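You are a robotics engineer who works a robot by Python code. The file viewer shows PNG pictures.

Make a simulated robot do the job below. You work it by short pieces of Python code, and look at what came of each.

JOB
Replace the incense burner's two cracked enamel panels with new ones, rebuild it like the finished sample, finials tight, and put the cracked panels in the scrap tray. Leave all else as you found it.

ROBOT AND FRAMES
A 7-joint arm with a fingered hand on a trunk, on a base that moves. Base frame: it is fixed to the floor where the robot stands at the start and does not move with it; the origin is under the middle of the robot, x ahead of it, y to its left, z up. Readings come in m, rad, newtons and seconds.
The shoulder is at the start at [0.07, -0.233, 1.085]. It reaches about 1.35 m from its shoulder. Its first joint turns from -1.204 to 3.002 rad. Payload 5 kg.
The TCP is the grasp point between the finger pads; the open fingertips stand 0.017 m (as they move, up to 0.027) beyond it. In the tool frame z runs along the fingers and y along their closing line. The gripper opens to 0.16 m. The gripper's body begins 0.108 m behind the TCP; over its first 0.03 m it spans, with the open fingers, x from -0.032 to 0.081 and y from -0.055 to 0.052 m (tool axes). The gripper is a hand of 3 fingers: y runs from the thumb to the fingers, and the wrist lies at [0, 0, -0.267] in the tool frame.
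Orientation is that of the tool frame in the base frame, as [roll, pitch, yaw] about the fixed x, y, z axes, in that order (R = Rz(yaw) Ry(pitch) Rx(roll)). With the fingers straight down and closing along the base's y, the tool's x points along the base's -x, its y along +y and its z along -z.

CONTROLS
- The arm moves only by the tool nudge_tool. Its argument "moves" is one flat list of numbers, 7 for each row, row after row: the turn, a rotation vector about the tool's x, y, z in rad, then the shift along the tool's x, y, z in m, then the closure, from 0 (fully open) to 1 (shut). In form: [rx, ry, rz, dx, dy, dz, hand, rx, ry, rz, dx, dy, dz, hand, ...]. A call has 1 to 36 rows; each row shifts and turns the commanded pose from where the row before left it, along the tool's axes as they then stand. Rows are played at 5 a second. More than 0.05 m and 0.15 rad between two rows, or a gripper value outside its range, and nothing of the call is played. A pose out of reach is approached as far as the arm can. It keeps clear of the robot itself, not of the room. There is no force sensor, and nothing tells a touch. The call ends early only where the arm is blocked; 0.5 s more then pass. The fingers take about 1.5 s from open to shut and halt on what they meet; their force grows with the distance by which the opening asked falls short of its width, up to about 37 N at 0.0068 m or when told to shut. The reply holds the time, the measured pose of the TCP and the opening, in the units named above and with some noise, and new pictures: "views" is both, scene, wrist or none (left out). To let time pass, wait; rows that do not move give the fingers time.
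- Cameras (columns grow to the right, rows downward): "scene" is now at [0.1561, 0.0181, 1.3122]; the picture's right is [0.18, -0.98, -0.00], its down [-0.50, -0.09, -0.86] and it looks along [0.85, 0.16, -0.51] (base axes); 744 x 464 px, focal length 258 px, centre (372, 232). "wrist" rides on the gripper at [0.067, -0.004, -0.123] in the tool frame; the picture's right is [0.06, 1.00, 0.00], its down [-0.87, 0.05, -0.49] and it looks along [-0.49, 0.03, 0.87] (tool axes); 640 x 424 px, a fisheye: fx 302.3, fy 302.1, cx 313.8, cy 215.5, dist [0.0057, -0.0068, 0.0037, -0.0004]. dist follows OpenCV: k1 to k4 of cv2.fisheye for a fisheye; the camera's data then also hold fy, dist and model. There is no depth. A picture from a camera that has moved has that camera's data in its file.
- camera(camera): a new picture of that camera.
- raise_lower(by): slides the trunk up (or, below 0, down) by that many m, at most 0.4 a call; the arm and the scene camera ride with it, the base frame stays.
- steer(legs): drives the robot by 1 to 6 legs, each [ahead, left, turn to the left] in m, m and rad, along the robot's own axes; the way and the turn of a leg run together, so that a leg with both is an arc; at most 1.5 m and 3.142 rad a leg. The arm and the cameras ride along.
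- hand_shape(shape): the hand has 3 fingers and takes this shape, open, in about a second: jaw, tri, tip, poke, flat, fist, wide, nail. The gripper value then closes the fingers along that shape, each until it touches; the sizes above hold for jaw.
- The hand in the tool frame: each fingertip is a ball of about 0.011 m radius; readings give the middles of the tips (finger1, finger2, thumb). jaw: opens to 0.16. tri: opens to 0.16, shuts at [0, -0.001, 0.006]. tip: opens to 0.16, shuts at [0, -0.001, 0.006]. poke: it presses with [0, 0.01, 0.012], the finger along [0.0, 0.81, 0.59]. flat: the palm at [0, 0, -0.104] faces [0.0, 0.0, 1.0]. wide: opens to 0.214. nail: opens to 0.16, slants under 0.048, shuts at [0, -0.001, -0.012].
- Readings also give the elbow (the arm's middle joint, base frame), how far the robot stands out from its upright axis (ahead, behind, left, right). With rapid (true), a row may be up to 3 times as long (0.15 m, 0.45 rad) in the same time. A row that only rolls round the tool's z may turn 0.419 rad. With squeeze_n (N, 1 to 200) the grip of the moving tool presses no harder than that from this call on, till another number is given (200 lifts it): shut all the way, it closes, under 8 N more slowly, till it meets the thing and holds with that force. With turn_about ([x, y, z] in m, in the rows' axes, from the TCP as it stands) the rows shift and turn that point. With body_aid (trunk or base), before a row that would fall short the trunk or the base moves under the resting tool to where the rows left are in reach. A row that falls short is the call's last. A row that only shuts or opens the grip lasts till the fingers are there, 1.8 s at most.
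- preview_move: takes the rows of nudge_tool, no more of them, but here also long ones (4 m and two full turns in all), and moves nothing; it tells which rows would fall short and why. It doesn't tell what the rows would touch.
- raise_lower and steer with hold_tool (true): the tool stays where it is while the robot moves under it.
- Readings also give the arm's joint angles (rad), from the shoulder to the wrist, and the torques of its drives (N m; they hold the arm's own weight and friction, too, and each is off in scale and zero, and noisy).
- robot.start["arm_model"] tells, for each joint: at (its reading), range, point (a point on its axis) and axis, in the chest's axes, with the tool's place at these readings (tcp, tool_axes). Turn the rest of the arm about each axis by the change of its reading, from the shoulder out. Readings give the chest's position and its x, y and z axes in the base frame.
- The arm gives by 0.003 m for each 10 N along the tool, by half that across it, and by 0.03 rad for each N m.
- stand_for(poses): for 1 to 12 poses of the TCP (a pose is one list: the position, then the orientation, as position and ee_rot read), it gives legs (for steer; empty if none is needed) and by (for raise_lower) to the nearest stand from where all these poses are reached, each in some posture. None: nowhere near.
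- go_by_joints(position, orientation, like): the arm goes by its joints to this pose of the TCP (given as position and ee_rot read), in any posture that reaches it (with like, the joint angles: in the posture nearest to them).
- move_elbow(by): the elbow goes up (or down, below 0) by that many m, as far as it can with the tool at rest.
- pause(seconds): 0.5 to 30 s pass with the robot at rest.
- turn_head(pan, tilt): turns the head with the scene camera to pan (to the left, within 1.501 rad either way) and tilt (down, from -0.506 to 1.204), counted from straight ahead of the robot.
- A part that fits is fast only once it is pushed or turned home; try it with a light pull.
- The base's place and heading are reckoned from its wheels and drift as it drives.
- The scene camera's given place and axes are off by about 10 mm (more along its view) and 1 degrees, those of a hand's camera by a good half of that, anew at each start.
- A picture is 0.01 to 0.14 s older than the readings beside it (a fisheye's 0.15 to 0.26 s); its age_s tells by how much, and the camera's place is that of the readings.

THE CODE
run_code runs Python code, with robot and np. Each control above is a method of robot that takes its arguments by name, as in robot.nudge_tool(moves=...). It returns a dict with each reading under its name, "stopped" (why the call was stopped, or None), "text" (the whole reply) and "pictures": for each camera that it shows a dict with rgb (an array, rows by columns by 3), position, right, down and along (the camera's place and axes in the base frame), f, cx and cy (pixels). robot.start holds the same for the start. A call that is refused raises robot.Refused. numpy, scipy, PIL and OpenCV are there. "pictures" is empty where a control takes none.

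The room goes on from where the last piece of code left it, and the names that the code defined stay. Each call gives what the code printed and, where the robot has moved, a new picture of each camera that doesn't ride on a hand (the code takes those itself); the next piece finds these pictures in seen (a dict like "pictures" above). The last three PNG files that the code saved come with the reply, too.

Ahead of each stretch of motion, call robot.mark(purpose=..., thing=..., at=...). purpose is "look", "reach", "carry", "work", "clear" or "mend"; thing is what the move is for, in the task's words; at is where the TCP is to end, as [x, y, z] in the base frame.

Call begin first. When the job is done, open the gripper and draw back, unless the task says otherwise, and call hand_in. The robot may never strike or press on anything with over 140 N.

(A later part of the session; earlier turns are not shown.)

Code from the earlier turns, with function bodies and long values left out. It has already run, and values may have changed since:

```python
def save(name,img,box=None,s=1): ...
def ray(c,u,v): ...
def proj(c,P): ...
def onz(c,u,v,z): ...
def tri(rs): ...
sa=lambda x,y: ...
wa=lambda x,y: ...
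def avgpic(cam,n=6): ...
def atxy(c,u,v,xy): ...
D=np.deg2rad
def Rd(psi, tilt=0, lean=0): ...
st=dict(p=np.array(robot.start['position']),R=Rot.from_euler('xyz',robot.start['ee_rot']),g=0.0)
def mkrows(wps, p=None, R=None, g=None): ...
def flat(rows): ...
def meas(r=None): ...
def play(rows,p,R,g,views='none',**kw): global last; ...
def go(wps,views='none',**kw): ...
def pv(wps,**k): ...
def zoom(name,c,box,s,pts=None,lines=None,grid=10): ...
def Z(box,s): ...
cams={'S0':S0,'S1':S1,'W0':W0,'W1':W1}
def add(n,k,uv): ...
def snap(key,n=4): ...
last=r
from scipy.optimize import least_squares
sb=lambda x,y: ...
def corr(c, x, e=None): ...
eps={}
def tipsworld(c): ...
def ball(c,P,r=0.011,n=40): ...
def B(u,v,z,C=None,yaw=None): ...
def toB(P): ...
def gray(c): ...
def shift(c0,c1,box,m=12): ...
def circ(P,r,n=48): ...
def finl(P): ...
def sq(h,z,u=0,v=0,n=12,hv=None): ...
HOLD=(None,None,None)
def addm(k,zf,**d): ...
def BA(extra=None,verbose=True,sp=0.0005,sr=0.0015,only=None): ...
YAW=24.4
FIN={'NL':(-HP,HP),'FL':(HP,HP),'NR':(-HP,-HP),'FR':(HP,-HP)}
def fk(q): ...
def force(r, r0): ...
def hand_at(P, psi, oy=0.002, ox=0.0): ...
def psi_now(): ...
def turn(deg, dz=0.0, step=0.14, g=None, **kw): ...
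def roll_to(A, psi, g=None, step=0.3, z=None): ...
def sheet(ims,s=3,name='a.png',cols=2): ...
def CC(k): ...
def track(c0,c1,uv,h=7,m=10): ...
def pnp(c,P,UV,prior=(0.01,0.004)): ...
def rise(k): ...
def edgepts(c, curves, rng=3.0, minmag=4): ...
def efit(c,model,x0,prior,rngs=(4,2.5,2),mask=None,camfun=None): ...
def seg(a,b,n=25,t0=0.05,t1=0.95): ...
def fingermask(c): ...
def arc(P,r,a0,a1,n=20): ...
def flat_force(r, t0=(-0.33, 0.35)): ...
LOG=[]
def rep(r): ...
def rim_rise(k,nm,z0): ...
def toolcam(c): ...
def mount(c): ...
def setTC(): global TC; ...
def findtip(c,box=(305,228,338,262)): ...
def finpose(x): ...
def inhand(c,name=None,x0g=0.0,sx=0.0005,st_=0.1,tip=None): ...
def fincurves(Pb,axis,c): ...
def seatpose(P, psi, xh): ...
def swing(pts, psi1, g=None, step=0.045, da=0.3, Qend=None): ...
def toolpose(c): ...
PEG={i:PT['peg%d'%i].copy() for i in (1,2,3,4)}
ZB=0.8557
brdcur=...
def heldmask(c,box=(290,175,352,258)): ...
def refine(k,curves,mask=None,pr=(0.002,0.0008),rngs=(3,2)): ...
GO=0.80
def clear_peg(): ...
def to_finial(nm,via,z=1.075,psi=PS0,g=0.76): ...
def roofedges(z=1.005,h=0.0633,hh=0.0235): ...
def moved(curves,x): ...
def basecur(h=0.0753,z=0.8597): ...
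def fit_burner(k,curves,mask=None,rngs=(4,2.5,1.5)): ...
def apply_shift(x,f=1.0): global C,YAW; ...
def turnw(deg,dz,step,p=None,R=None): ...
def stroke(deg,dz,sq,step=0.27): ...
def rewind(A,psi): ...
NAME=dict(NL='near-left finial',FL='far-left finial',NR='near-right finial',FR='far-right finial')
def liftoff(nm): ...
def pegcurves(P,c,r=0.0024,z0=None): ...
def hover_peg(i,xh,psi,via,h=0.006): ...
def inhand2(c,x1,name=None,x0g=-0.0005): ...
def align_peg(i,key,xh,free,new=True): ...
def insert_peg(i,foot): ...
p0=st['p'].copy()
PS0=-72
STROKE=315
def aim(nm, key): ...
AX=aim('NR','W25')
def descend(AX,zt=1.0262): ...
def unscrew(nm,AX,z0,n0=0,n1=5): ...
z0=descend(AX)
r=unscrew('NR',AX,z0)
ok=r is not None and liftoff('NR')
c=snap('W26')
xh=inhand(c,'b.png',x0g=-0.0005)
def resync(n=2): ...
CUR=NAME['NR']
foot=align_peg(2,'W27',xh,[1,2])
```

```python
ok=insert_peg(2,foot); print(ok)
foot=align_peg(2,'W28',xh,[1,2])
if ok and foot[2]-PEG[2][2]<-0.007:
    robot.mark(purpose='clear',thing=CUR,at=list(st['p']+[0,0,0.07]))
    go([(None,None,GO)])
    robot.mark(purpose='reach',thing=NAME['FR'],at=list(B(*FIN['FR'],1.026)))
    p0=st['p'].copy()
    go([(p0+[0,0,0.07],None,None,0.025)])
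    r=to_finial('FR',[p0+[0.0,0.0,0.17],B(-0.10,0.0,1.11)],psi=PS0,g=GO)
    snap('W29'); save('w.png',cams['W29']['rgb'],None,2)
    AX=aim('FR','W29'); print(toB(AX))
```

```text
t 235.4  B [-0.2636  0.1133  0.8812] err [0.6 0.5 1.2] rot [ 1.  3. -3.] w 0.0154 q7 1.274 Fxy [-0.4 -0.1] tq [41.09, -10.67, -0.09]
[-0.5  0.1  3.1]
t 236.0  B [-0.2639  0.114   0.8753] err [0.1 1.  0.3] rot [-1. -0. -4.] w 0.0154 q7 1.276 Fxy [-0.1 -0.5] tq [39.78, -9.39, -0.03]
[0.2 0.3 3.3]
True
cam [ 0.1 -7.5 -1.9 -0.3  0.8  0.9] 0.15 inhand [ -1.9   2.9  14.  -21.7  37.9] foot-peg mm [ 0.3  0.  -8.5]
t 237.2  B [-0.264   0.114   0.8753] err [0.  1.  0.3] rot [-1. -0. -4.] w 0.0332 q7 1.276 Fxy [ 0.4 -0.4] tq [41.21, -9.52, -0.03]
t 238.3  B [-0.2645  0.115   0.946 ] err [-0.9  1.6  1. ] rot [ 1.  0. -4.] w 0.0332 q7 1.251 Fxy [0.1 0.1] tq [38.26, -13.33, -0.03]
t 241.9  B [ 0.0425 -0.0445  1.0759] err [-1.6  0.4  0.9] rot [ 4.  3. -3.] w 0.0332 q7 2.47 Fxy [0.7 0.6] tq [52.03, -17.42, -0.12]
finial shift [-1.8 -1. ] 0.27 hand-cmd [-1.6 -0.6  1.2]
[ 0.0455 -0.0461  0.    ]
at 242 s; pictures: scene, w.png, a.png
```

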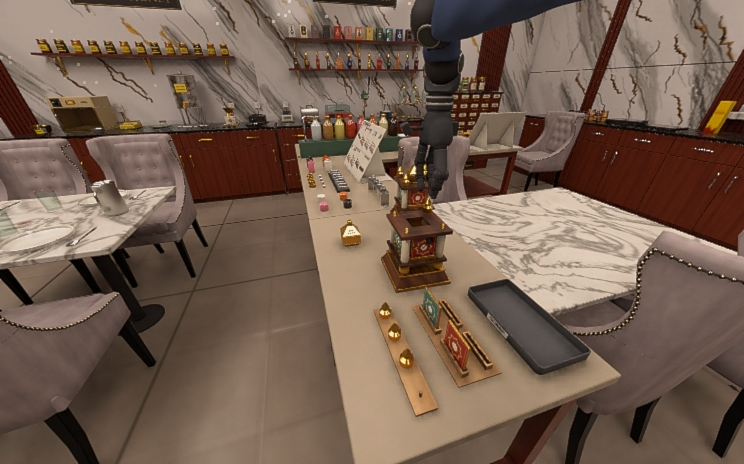

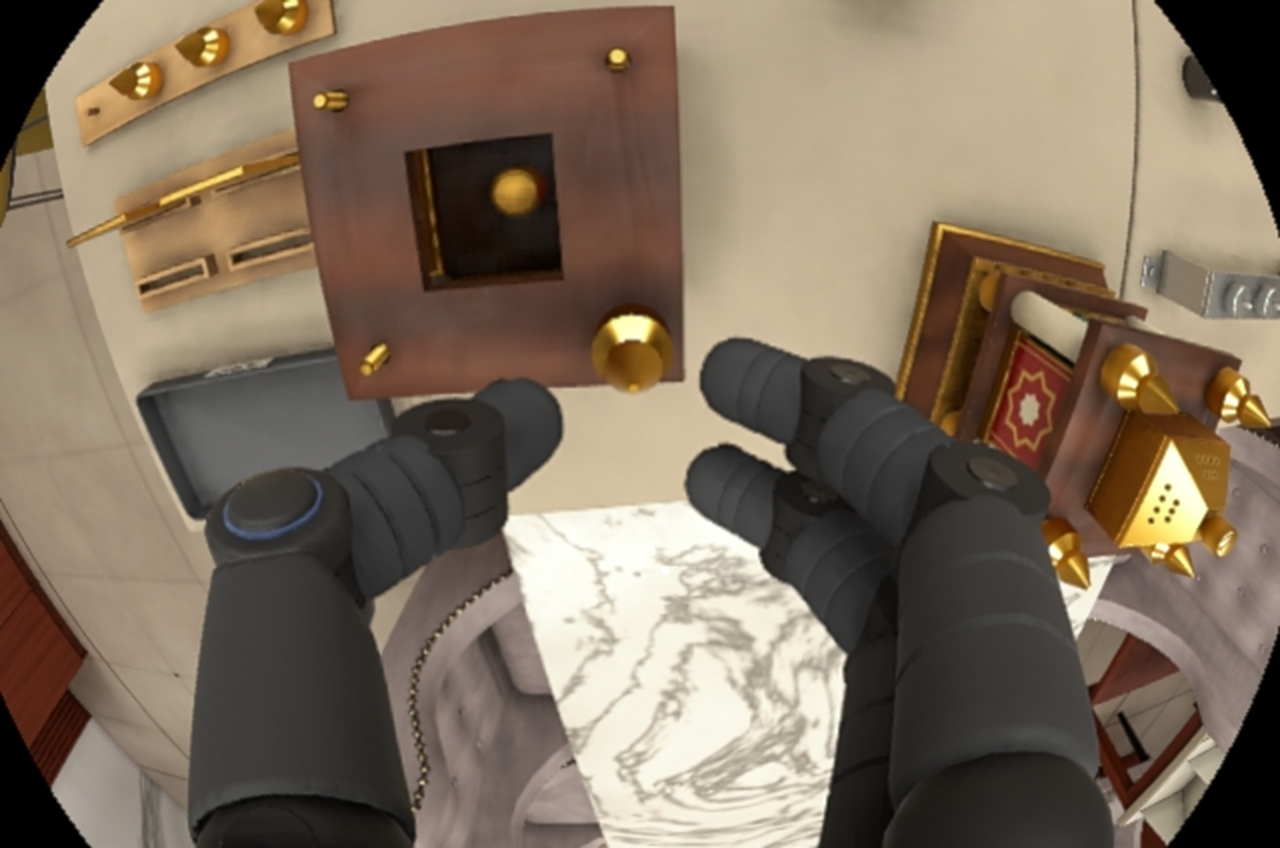

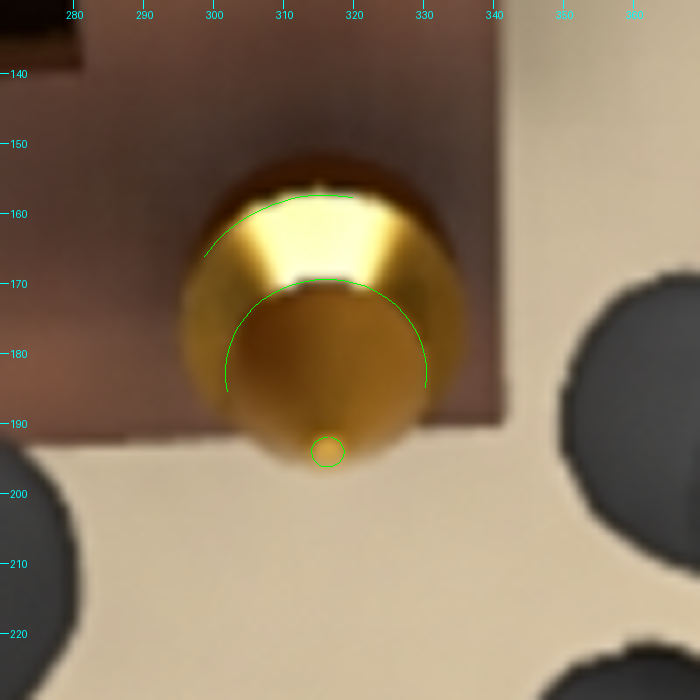

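```python
PS0=-80; st['psi']=PS0; OY=0.0025
def hand_at(P,psi,oy=None,ox=0.0): return np.array(P)-Rd(psi).apply([ox,OY if oy is None else oy,0])
z0=descend(AX)
r=unscrew('FR',AX,z0)
ok=r is not None and liftoff('FR'); print(ok)
c=snap('W30'); xh=inhand(c,'b.png',x0g=-0.0005); print((xh*1000).round(1))
```

```text
t 243.1  B [ 0.0419 -0.0453  1.0254] err [-1.1 -0.3 -0.2] rot [2. 4. 2.] w 0.0332 q7 2.649 Fxy [-0.3 -0.6] tq [53.93, -16.51, -0.11]
t 248.7  B [ 0.0423 -0.0441  1.0284] err [-1.7 -1.   1.5] rot [ 4.  0. -5.] w 0.0158 q7 -2.728 Fxy [-4.8 -6.3] tq [52.76, -21.58, 0.0]
t 253.2  B [ 0.0419 -0.0457  1.0265] err [-0.5 -0.1  0.6] rot [ 0. -0. -6.] w 0.0334 q7 2.583 Fxy [-0.8 -0.3] tq [56.2, -13.94, -0.01]
t 258.9  B [ 0.0421 -0.0427  1.0278] err [-1.9  0.9  0.6] rot [ 2. -1.  1.] w 0.0161 q7 -2.728 Fxy [0.2 3.6] tq [55.53, -20.96, 0.02]
t 263.5  B [ 0.0431 -0.0442  1.0263] err [-0.   1.4  0.1] rot [-0.  1. -8.] w 0.0331 q7 2.585 Fxy [-0.6  0.2] tq [55.51, -13.73, -0.1]
t 269.8  B [ 0.0427 -0.0423  1.0286] err [-1.5  1.1  1.1] rot [2. 1. 3.] w 0.0143 q7 -2.726 Fxy [2.5 2.1] tq [56.93, -21.68, -0.03]
t 275.1  B [ 0.0414 -0.0441  1.0272] err [-1.9  0.6  0.7] rot [ 0. -1. -3.] w 0.0317 q7 2.58 Fxy [-0.7 -0.1] tq [55.7, -13.54, -0.01]
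t 281.0  B [ 0.0427 -0.0423  1.0285] err [-1.8  0.9  0.7] rot [-1. -2.  4.] w 0.0155 q7 -2.726 Fxy [-2.7  1.1] tq [53.51, -23.04, 0.07]
t 285.6  B [ 0.0409 -0.0454  1.0289] err [-1.5 -1.   2.1] rot [ 0. -1. -6.] w 0.0322 q7 2.587 Fxy [-0.5 -0.3] tq [54.62, -14.65, -0.1]
t 291.3  B [ 0.0424 -0.0427  1.0309] err [-1.6  0.3  2.1] rot [-2.  4. -1.] w 0.0151 q7 -2.726 Fxy [0.6 2.2] tq [50.67, -19.02, 0.02]
t 292.2  B [ 0.0429 -0.0425  1.034 ] err [-1.3  0.7  1.2] rot [ 0.  4. -6.] w 0.0151 q7 -2.726 Fxy [-0.1  0.9] tq [52.01, -19.57, 0.07]
lift [-0.7 -1.5 -0.1] 0.0031000000000001027
t 293.6  B [ 0.0431 -0.0429  1.0654] err [-0.9  0.4  2.6] rot [-0.  3. -6.] w 0.015 q7 -2.752 Fxy [0.2 0.2] tq [49.75, -20.85, -0.1]
[-1.7 -1.2 -0.2]
True
[-0.1  3.8 12.3 -0.2 27.1]
at 294 s; pictures: scene, a.png, b.png
```

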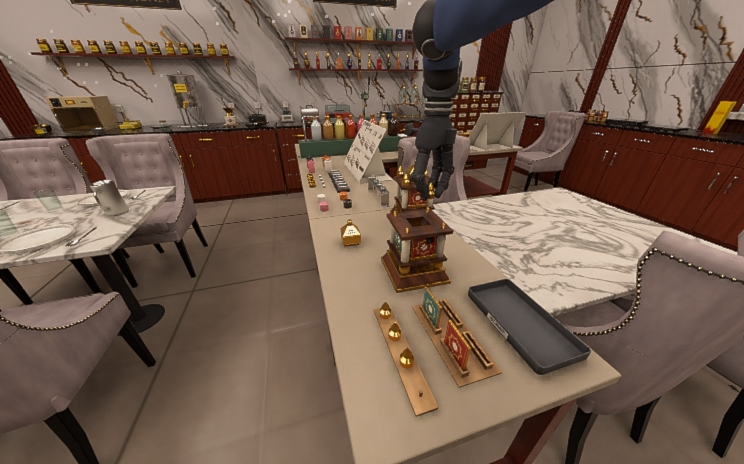

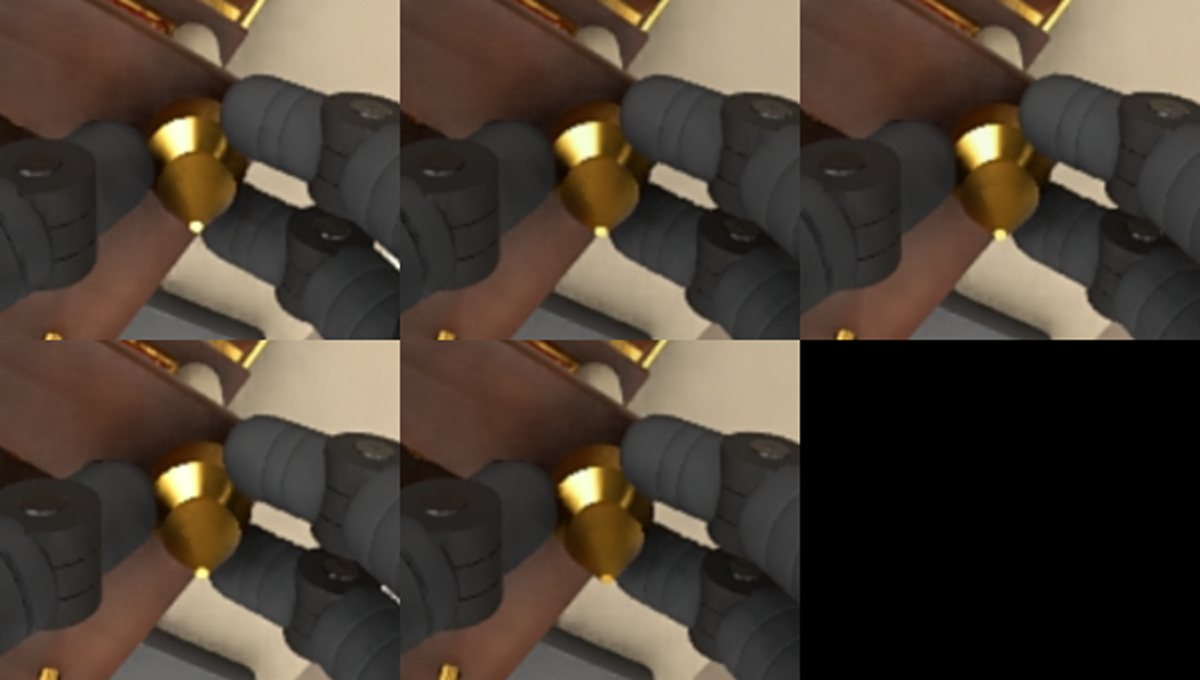

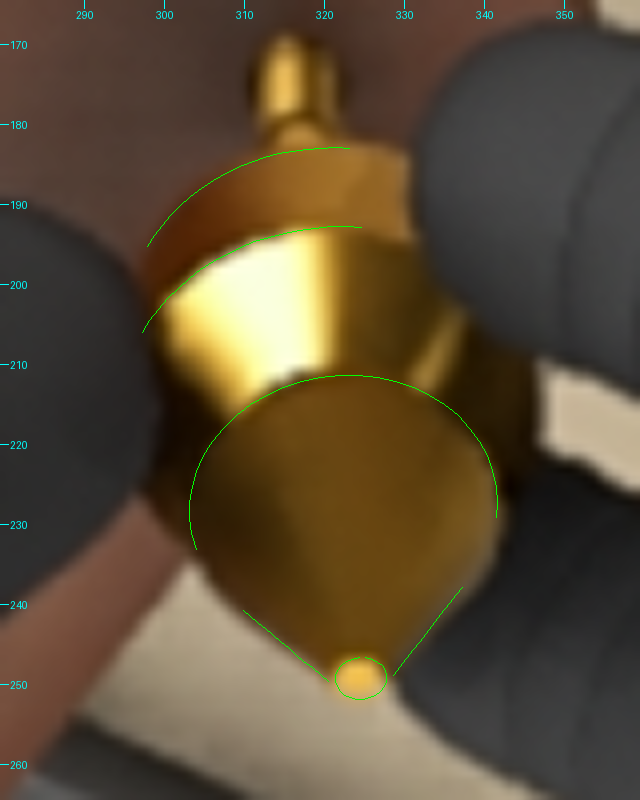

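```python
CUR=NAME['FR']
Pp,Qp=seatpose(PEG[1]+[0,0,0.006],46,xh)
pv([(B(-0.13,0.02,1.08),Rd(150),None,0.3,1),(Pp+[0,0,0.1],Rd(70),None,0.3,1),(Pp,Qp,None,0.3,1)])
hover_peg(1,xh,46,[B(-0.12,0.01,1.08)])
foot=align_peg(1,'W31',xh,[1])
```

```text
5 every row is in reach
fingertips at the last pose, as now bent (base frame): [[0.377, -0.01, 0.887], [0.398, 0.012, 0.887], [0.413, -0.024, 0.887]]
t 299.4  B [-0.3215  0.1148  0.8924] err [-0.2  3.5  2. ] rot [ 1.  4. -2.] w 0.014 q7 1.36 Fxy [0.2 0.1] tq [20.87, -12.15, -0.03]
cam [ 0.2 -0.  -0.3 -2.7 -0.8  0.3] 0.2 inhand [-0.5  3.3 12.1 31.8 59.3] foot-peg mm [-3.3  2.   7.9]
at 299 s; pictures: scene, a.png
```

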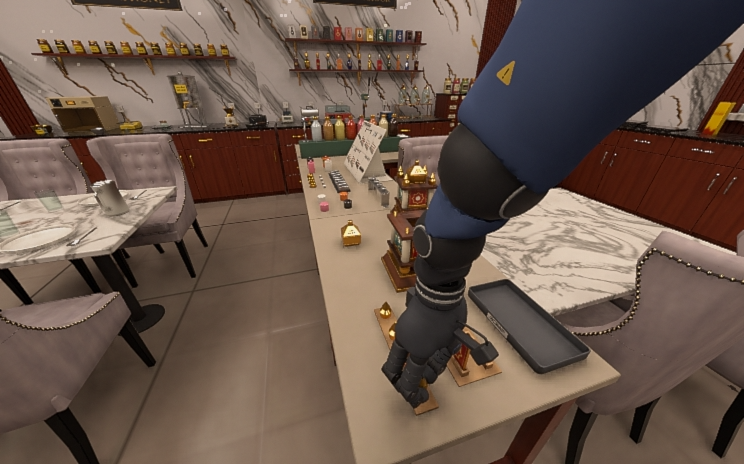

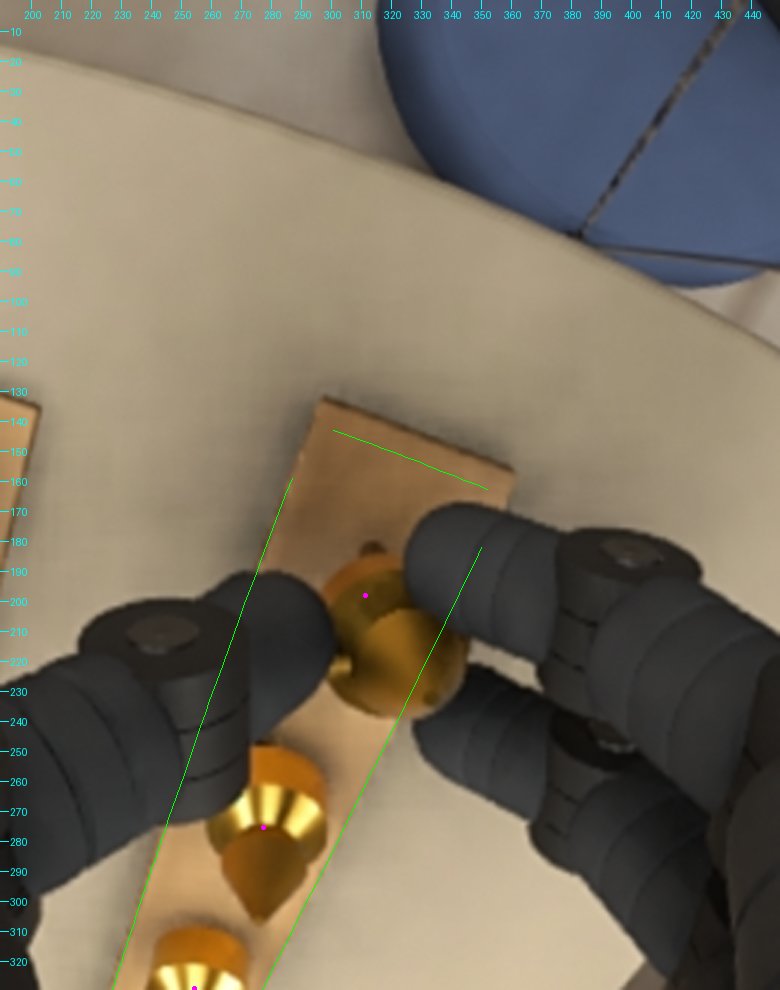

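```python
print(last['text'])
r=robot.pause(seconds=0.5); last=r; print(r['text'])
c=snap('W32'); save('w.png',c['rgb'],None,2)
zoom('a.png',CC('W32'),(260,115,380,320),5,lines=brdcur,pts=list(PEG.values()))
S4=avgpic('scene',6); zoom('b.png',S4,(360,280,520,430),6)
```

```text
t: 299.4
position: [0.4014, -0.0087, 0.8924]
ee_rot: [3.111, -0.002, -2.341]
gripper_width: 0.014
shape: tri
fingertips: [[0.0144, 0.0145, 0.0053], [-0.0155, 0.0191, 0.0061], [-0.0003, -0.017, 0.0045]]
joint angles: [2.904, -0.059, -2.524, 2.512, -0.068, 0.407, 1.36]
joint torques: [20.87, 13.3, 2.39, -12.15, -0.32, 0.41, -0.03]
elbow: [0.2311, -0.1804, 1.6223]
joints allow a turn about the tool's z of: [1.571, -4.363]
trunk travel left (down, up): [-0.475, 0.465]
robot x, y, heading: [0.0018, -0.0018, 0.002]
stands out: [0.469, 0.28, 0.28, 0.31]
chest position: [0.0021, -0.0016, 1.0839]
chest axes: [[1.0, 0.0, -0.0023], [0.0, 1.0, 0.0015], [0.0023, -0.0015, 1.0]]
head pan, tilt: [0.183, 0.532]
t: 300.0
position: [0.4013, -0.0088, 0.8924]
ee_rot: [3.111, -0.002, -2.341]
gripper_width: 0.0141
shape: tri
fingertips: [[0.0144, 0.0145, 0.0053], [-0.0152, 0.0174, 0.0056], [-0.0005, -0.0184, 0.0054]]
joint angles: [2.904, -0.059, -2.524, 2.512, -0.068, 0.407, 1.36]
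joint torques: [21.39, 13.03, 2.75, -12.38, -0.2, 0.38, -0.07]
elbow: [0.2311, -0.1804, 1.6223]
trunk travel left (down, up): [-0.475, 0.465]
robot x, y, heading: [0.0018, -0.0018, 0.002]
stands out: [0.469, 0.28, 0.28, 0.31]
chest position: [0.0022, -0.0017, 1.0839]
chest axes: [[1.0, 0.0, -0.0024], [0.0, 1.0, 0.0016], [0.0024, -0.0016, 1.0]]
head pan, tilt: [0.183, 0.532]
at 300 s; pictures: scene, w.png, a.png, b.png
```

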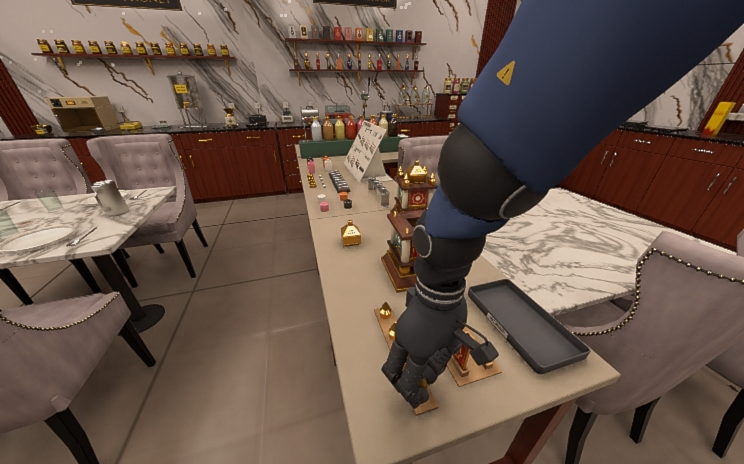

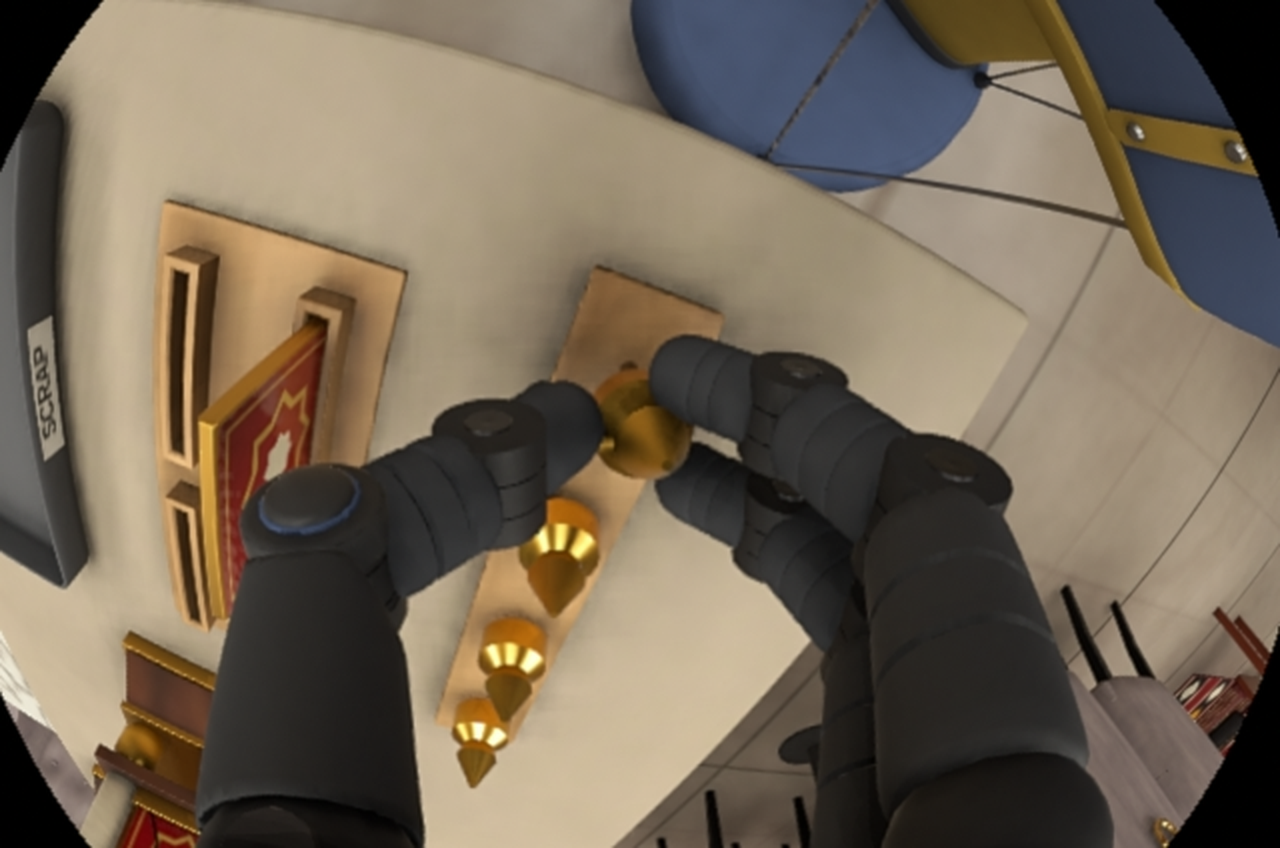

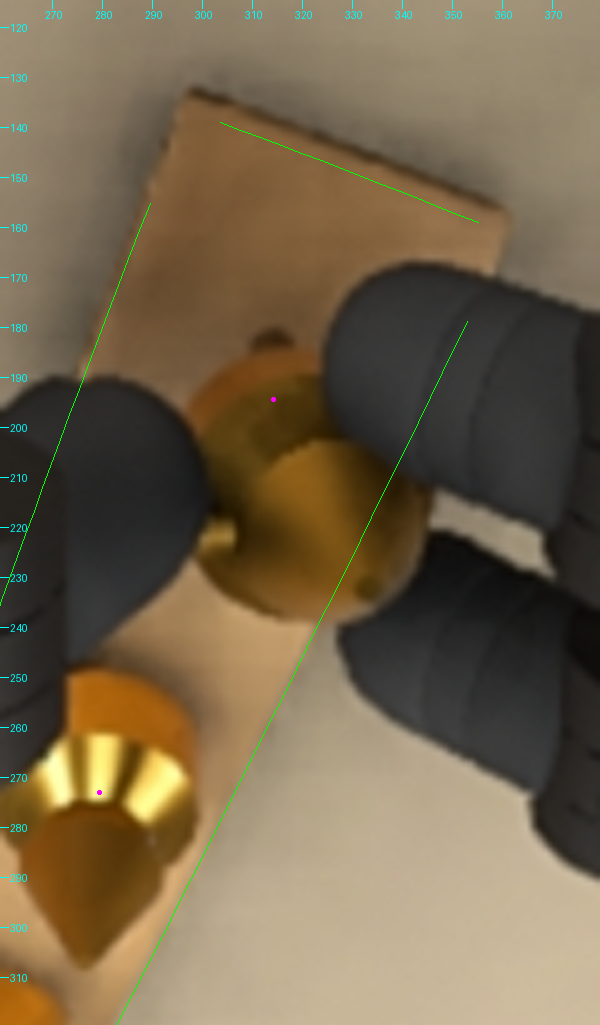

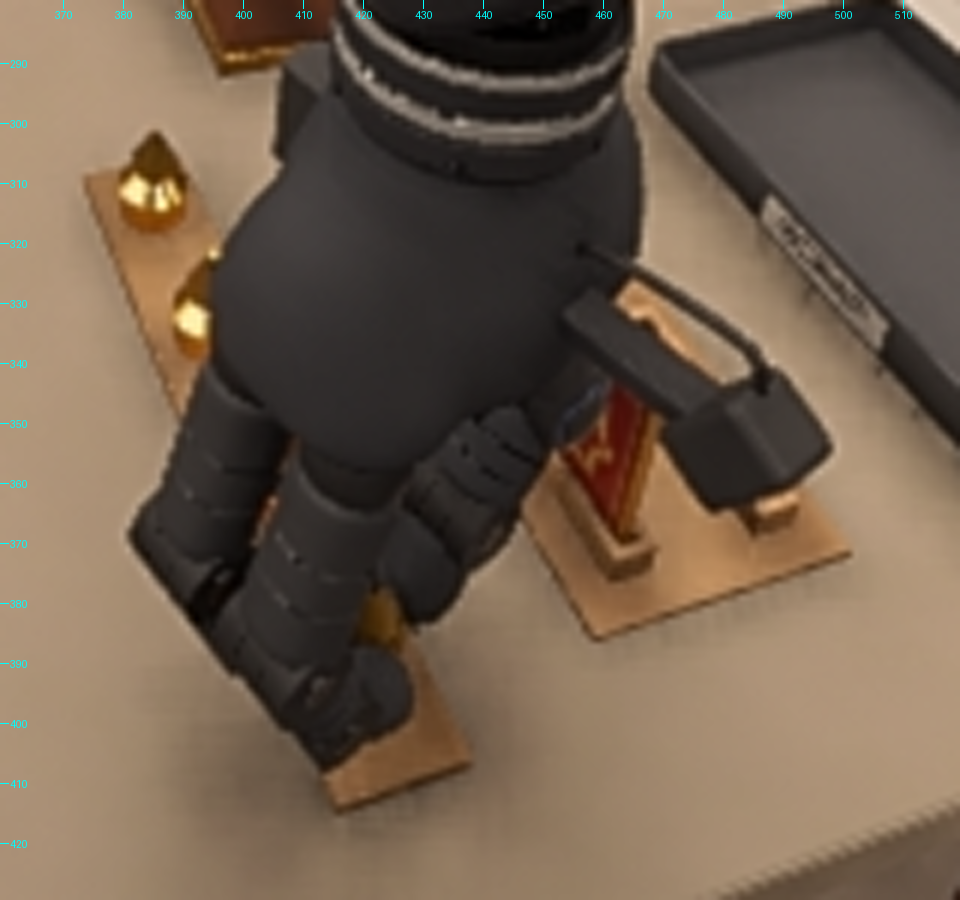

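```python
ct=toolcam(cams['W32'])
def f(x):
    Pb,ax=finpose(x); return np.concatenate([(proj(ct,Pb+ax*0.0422)[0]-[333.2,232.2])/0.5,(x-[-0.0005,0.003,0.0135,0,0])/[0.0005,0.001,0.002,1,1]])
x1=least_squares(f,[0,0.003,0.013,0.2,0.1]).x; print(x1)
def fincurves2(Pb,axis,c):
    axis=axis/np.linalg.norm(axis); v=c['position']-Pb; e1=v-axis*(v@axis); e1/=np.linalg.norm(e1); e2=np.cross(axis,e1)
    def ring(h,r,a0,a1,n=18):
        t=D(np.linspace(a0,a1,n))[:,None]; return Pb+axis*h+r*(np.cos(t)*e1+np.sin(t)*e2)
    return [ring(0.0042,0.0129,-40,20),ring(0.016,0.013,-40,20),ring(0.016,0.013,95,200,30),ring(0.016,0.013,215,260,10),ring(0.026,0.0087,-40,50),ring(0.0422,0.0013,0,345,24)]
x,sd,res=efit(ct,lambda x:fincurves2(*finpose(x),ct),x1,[0.001,0.001,0.002,0.03,0.03],rngs=(3,2,1.5)); print(x,sd,res)
zoom('a.png',ct,(280,165,360,265),9,lines=fincurves2(*finpose(x),ct))
eps.pop('W32',None); c=CC('W32')
cur=brdcur
c,e,res=refine('W32',cur,pr=(0.003,0.002),rngs=(6,3,2)); print((e*1000).round(1),res)
zoom('b.png',c,(200,115,380,400),3,lines=cur+sum([finl(PEG[j]*[1,1,0]+[0,0,ZB]) for j in (2,3,4)],[])+pegcurves(PEG[1],c),pts=list(PEG.values()))
pt,Rt=toolpose(c); foot=pt+Rt.apply(finpose(x)[0]); print('foot-peg',((foot-PEG[1])*1000).round(1),'true-cmd',((pt-st['p'])*1000).round(1))
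```

```text
[-0.0005  0.003   0.0135  0.2633  0.1664]
[-0.0001  0.0036  0.0126  0.231   0.1455] [0.0001 0.0001 0.0004 0.0038 0.0041] 0.23359493691715943
[27.1  0.6 -0.8  1.7  0.5 -1.5] 0.11627242271306532
foot-peg [3.5 4.4 6.1] true-cmd [ 0.5  3.1 -0.1]
at 300 s; pictures: a.png, b.png
```

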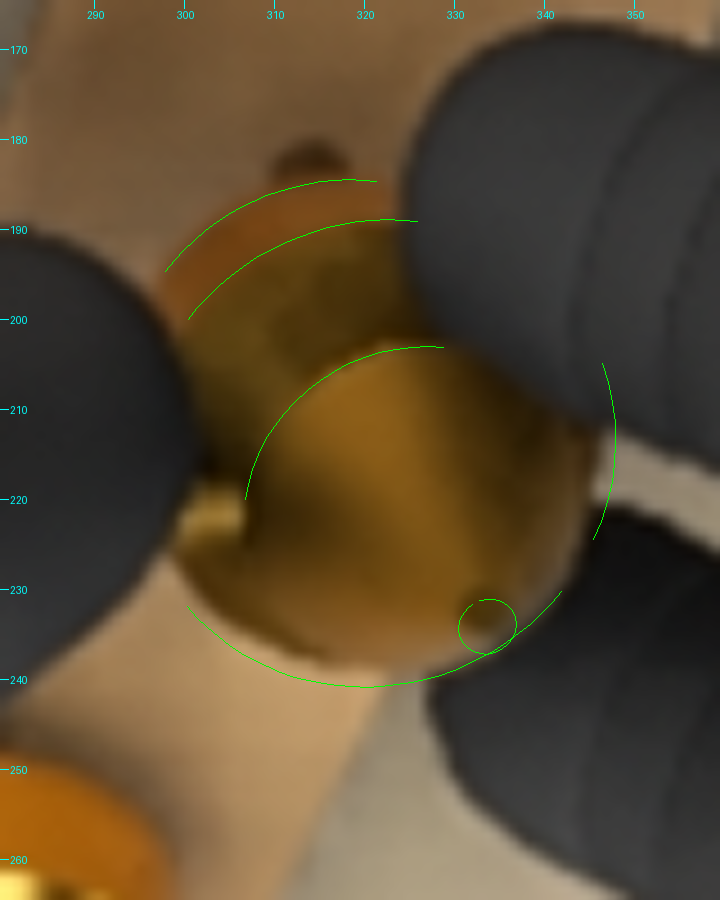

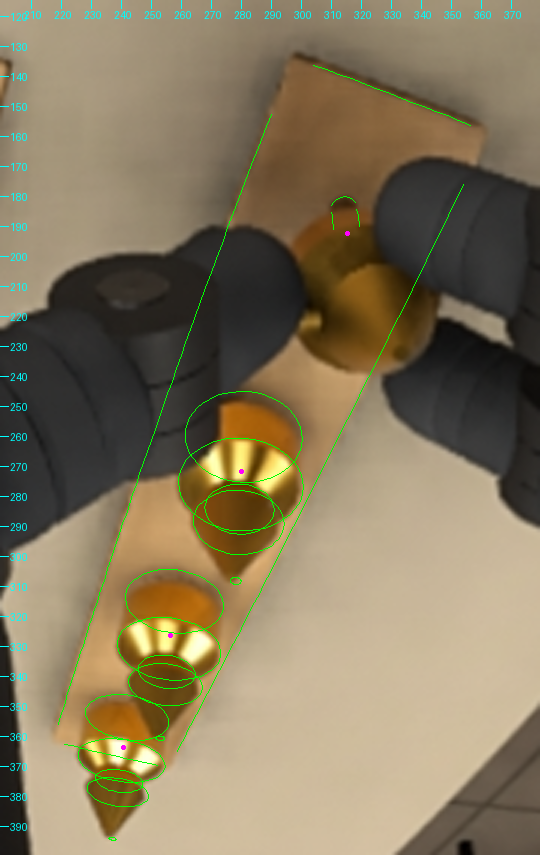

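```python
xh=np.array([-0.0003,0.0032,0.0130,0.245,0.152])
Pp,Qp=seatpose(PEG[1]+[0,0,0.007],46,xh); Pp=Pp-[0.0,0.003,0.001]
robot.mark(purpose='mend',thing=CUR+' (stand it upright over the peg)',at=list(Pp))
wps=[(st['p']+[0,0,0.003],None,None),(Pp,Qp,None,0.004,0.04),HOLD,HOLD]
pv(wps)
r=go(wps); print(r['joint angles'])
snap('W33'); ct=toolcam(cams['W33'])
c=CC('W33'); cur=brdcur+pegcurves(PEG[1],c)[:1]
c,e,res=refine('W33',cur,pr=(0.0007,0.001),rngs=(4,3,2)); print((e*1000).round(1),res)
zoom('b.png',c,(200,115,400,400),4,lines=cur+sum([finl(PEG[j]*[1,1,0]+[0,0,ZB]) for j in (2,3,4)],[]),pts=list(PEG.values()))
zoom('a.png',ct,(280,165,360,265),9,lines=fincurves2(*finpose(xh),ct))
pt,Rt=toolpose(c); foot=pt+Rt.apply(finpose(xh)[0]); print('foot-peg',((foot-PEG[1])*1000).round(1),'true-cmd',((pt-st['p'])*1000).round(1))
```

```text
10 every row is in reach
fingertips at the last pose, as now bent (base frame): [[0.38, -0.014, 0.893], [0.397, 0.01, 0.886], [0.412, -0.026, 0.885]]
t 302.0  B [-0.3246  0.1126  0.8929] err [-2.9  2.5  2.3] rot [3. 1. 1.] w 0.0144 q7 1.306 Fxy [ 2.  -0.2] tq [29.84, -12.83, -0.03]
[2.71, 0.059, -2.438, 2.386, -0.262, 0.696, 1.306]
[  0.   -9.6 -10.7   2.3   1.7  -2. ] 0.18923533498963954
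foot-peg [-0.1 -0.5  6.8] true-cmd [-0.3  2.4  0.9]
at 302 s; pictures: scene, b.png, a.png
```

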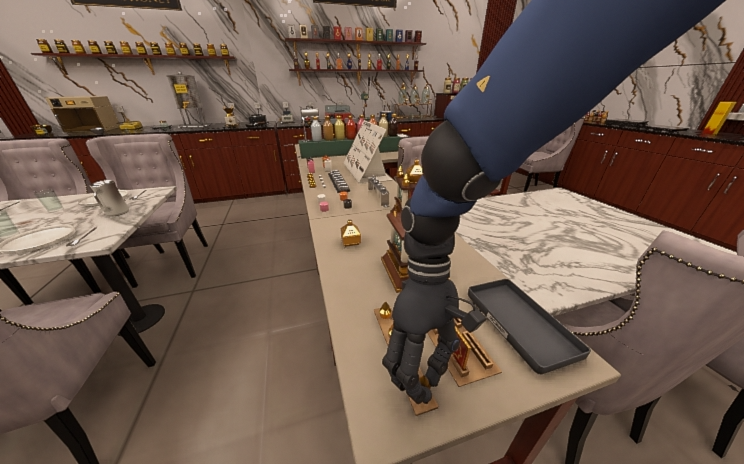

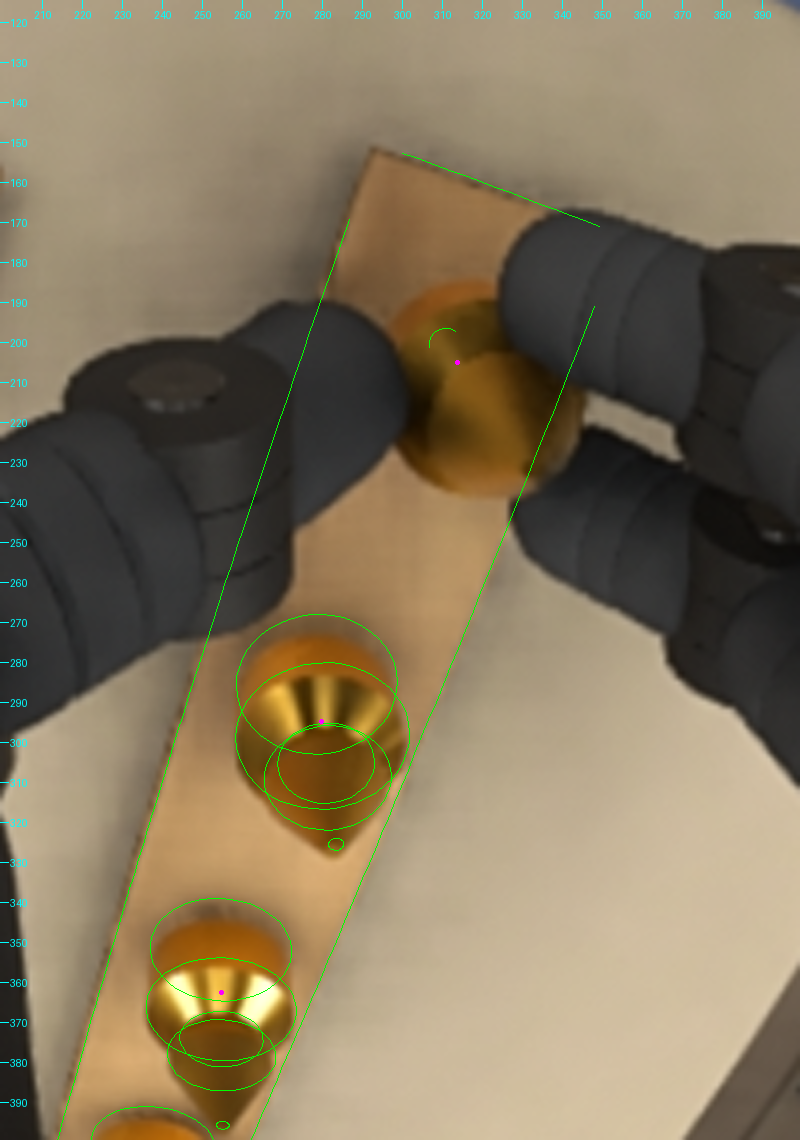

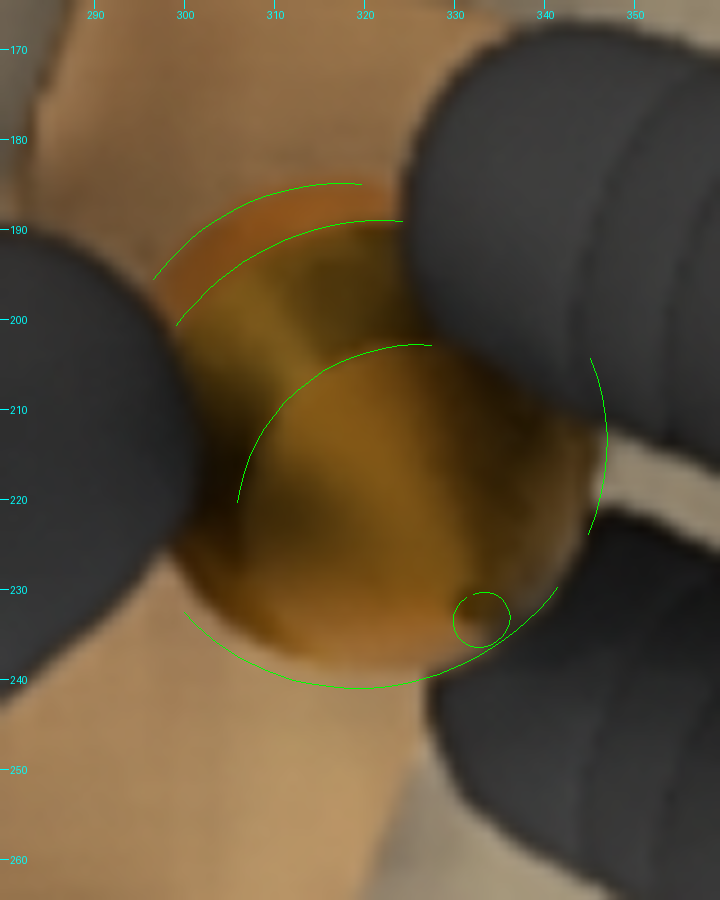

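```python
robot.mark(purpose='carry',thing=CUR,at=list(st['p']-[0,0,0.015]))
r0=last; p=st['p'].copy()
r=go([(p+[0.0001,0.0005,-0.005],None,None,0.003),(p+[0.0001,0.0005,-0.0105],None,None,0.003)]); F=force(r,r0); print(F.round(1))
if F[2]<4.5:
    r=go([(st['p']+[0,0,-0.004],None,None,0.002)]); F=force(r,r0); print(F.round(1))
snap('W34'); ct=toolcam(cams['W34'])
c,e,res=refine('W34',brdcur,pr=(0.0007,0.001),rngs=(4,3,2)); print((e*1000).round(1),res)
zoom('a.png',ct,(260,140,380,300),6,lines=fincurves2(*finpose(xh),ct))
pt,Rt=toolpose(c); foot=pt+Rt.apply(finpose(xh)[0]); print('foot-peg',((foot-PEG[1])*1000).round(1))
```

```text
t 303.3  B [-0.3235  0.1105  0.8824] err [-1.2  0.5  2.3] rot [3. 1. 1.] w 0.0143 q7 1.293 Fxy [ 5.3 -0.8] tq [31.77, -9.1, -0.08]
[ 5.4 -1.4  1. ]
t 304.1  B [-0.3226  0.1105  0.8791] err [-0.3  0.9  3. ] rot [ 5. -3. -1.] w 0.0136 q7 1.29 Fxy [ 5.1 -1.4] tq [31.95, -8.67, -0.03]
[ 6.1 -2.3  2.3]
[ 0.  -0.1  0.3  0.9 -0.1 -0.3] 0.11145862948921251
foot-peg [-0.1 -0.7 -5.8]
at 304 s; pictures: scene, a.png
```

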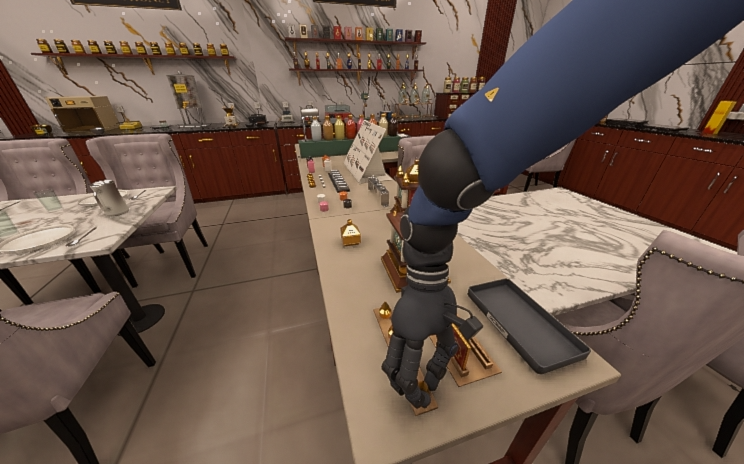

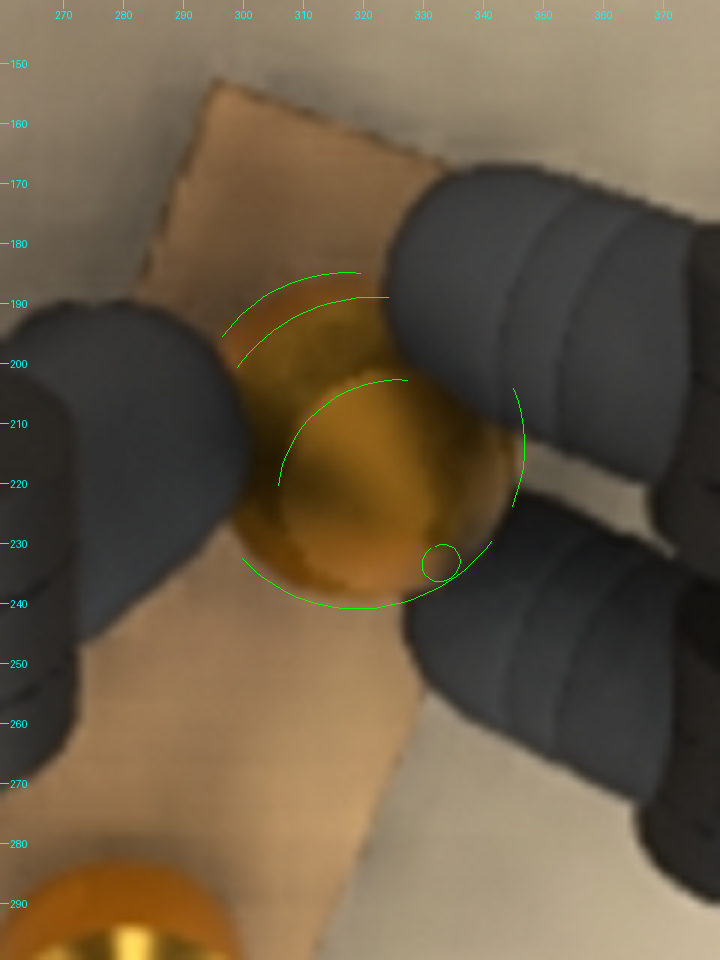

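```python
r=go([(st['p']+[0.0007,0,-0.002],None,None)])
robot.mark(purpose='clear',thing=CUR,at=list(st['p']+[0.01,0,0.07]))
r=go([(None,None,GO)])
p0=st['p'].copy()
r=go([(p0+[0.004,0.001,0.03],None,None,0.015),(p0+[0.016,0.004,0.075],None,None,0.025),HOLD])
c=snap('W35'); zoom('a.png',c,(200,60,420,330),4)
S4=avgpic('scene',4); zoom('b.png',S4,(360,280,520,430),6)
```

```text
t 304.6  B [-0.3222  0.1103  0.8787] err [-0.6  0.8  4.6] rot [ 2. -2.  1.] w 0.0137 q7 1.283 Fxy [ 0.6 -0.6] tq [30.67, -10.07, -0.06]
t 305.9  B [-0.3229  0.1107  0.8758] err [-1.4  0.9  1.7] rot [4. 0. 0.] w 0.033 q7 1.281 Fxy [ 2.2 -0.1] tq [34.32, -10.55, -0.06]
t 307.4  B [-0.3051  0.108   0.9513] err [-0.1  1.8  2.2] rot [ 5.  2. -0.] w 0.0332 q7 1.234 Fxy [2.2 0.7] tq [33.72, -14.74, 0.11]
at 307 s; pictures: scene, a.png, b.png
```

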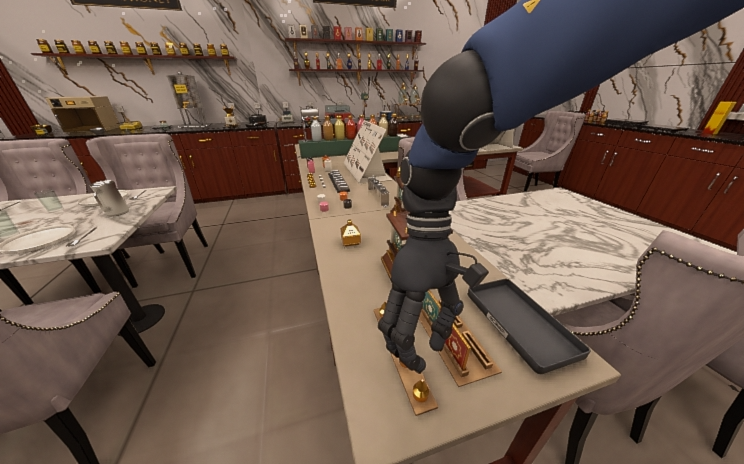

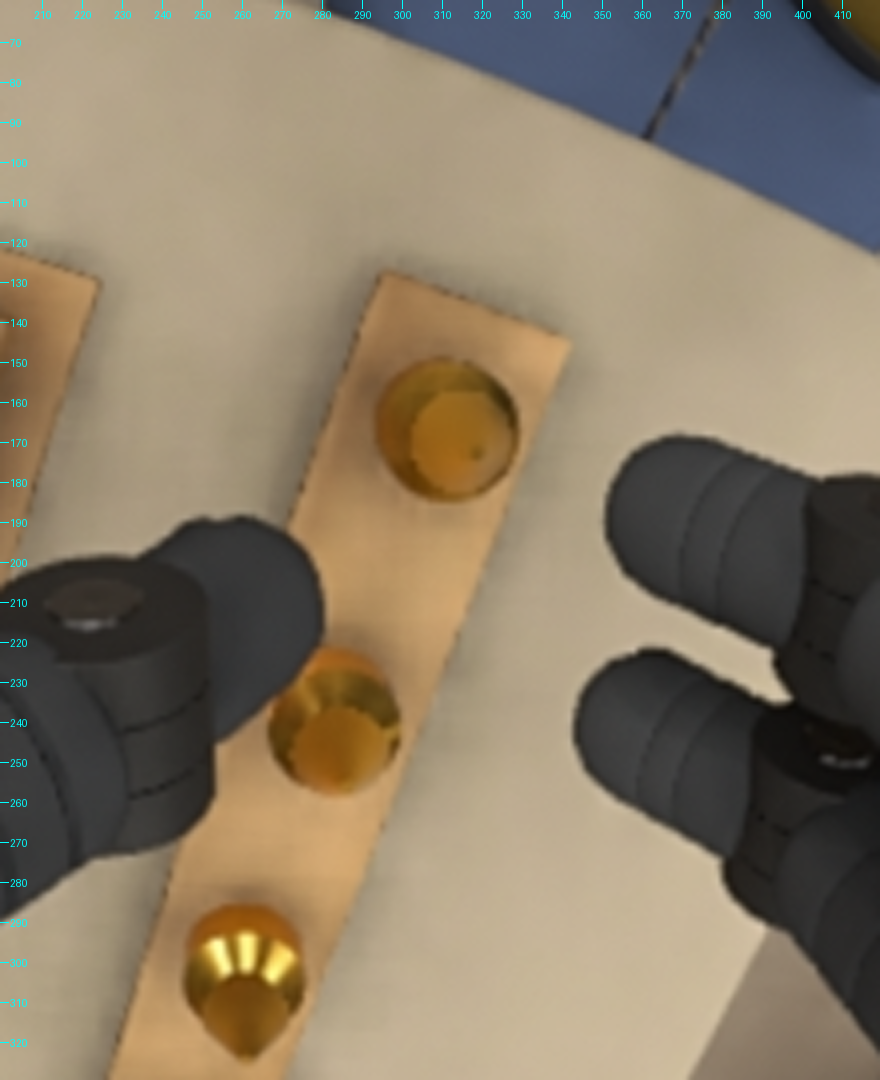

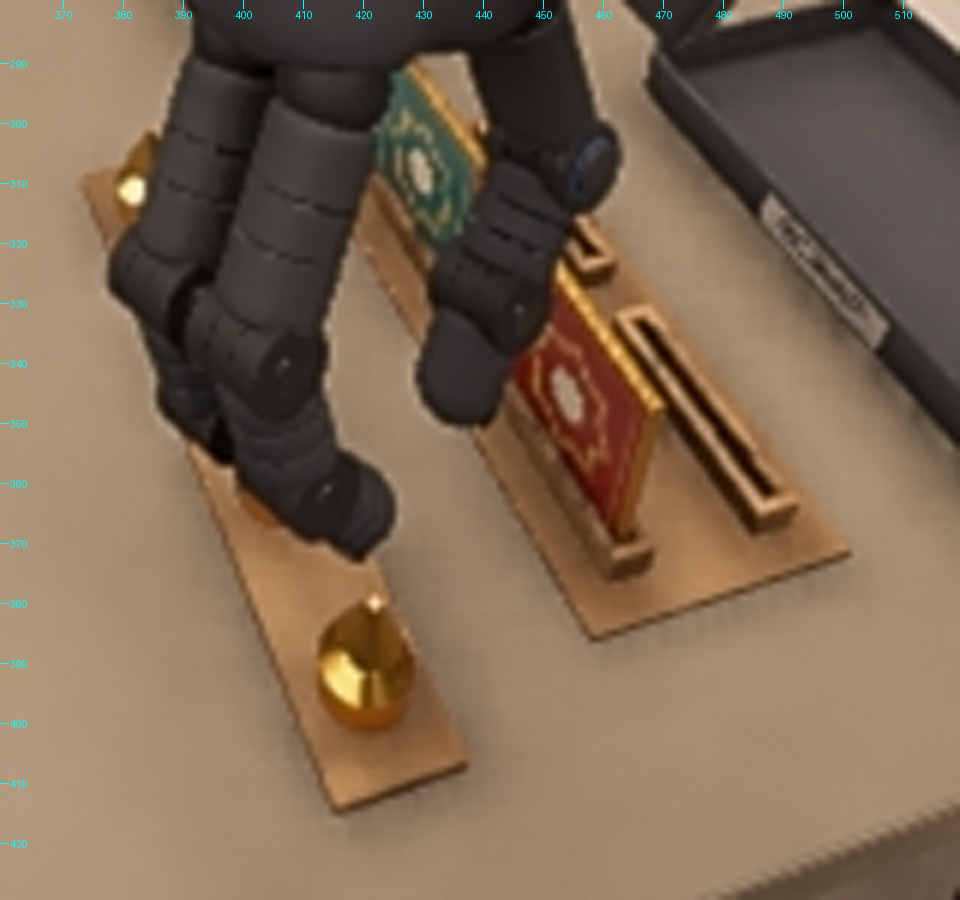

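```python
st['p']=st['p']+[-0.0005,0.001,0.0015]
PSR=YAW-90
robot.mark(purpose='reach',thing="incense burner's roof plate",at=list(B(-0.0015,0,1.0135)))
T=B(-0.0015,0,1.06)
r=go(swing([st['p']+[0.04,0.01,0.11],B(-0.10,0.03,1.10),T+[0,0,0.02],T],PSR,g=0.0,step=0.04,da=0.22)+[HOLD,HOLD],rapid=True)
print(r['fingertips'])
snap('W36'); save('w.png',cams['W36']['rgb'],None,2)
re_=roofedges(1.0055); cur=[re_[0],re_[1],re_[3],re_[4],re_[5],re_[6],re_[7]]
x=fit_burner('W36',cur); pt,Rt=toolpose(CC('W36')); print('true-cmd',((pt-st['p'])*1000).round(1))
zoom('a.png',CC('W36'),(190,60,440,290),5,lines=moved(re_,x))
```

```text
t 311.0  B [-0.0025  0.0006  1.0594] err [-1.1  0.1 -0.6] rot [4. 3. 0.] w 0.158 q7 2.546 Fxy [ 0.1 -0.3] tq [48.15, -18.09, 0.03]
[[0.0148, 0.0906, 0.0058], [-0.0145, 0.0911, 0.007], [-0.0004, -0.0917, 0.0045]]
W36 burner shift mm/mrad [-1.1 -2.9  1.4] res 0.15
true-cmd [-1.5 -1.4 -0.1]
at 311 s; pictures: scene, w.png, a.png
```

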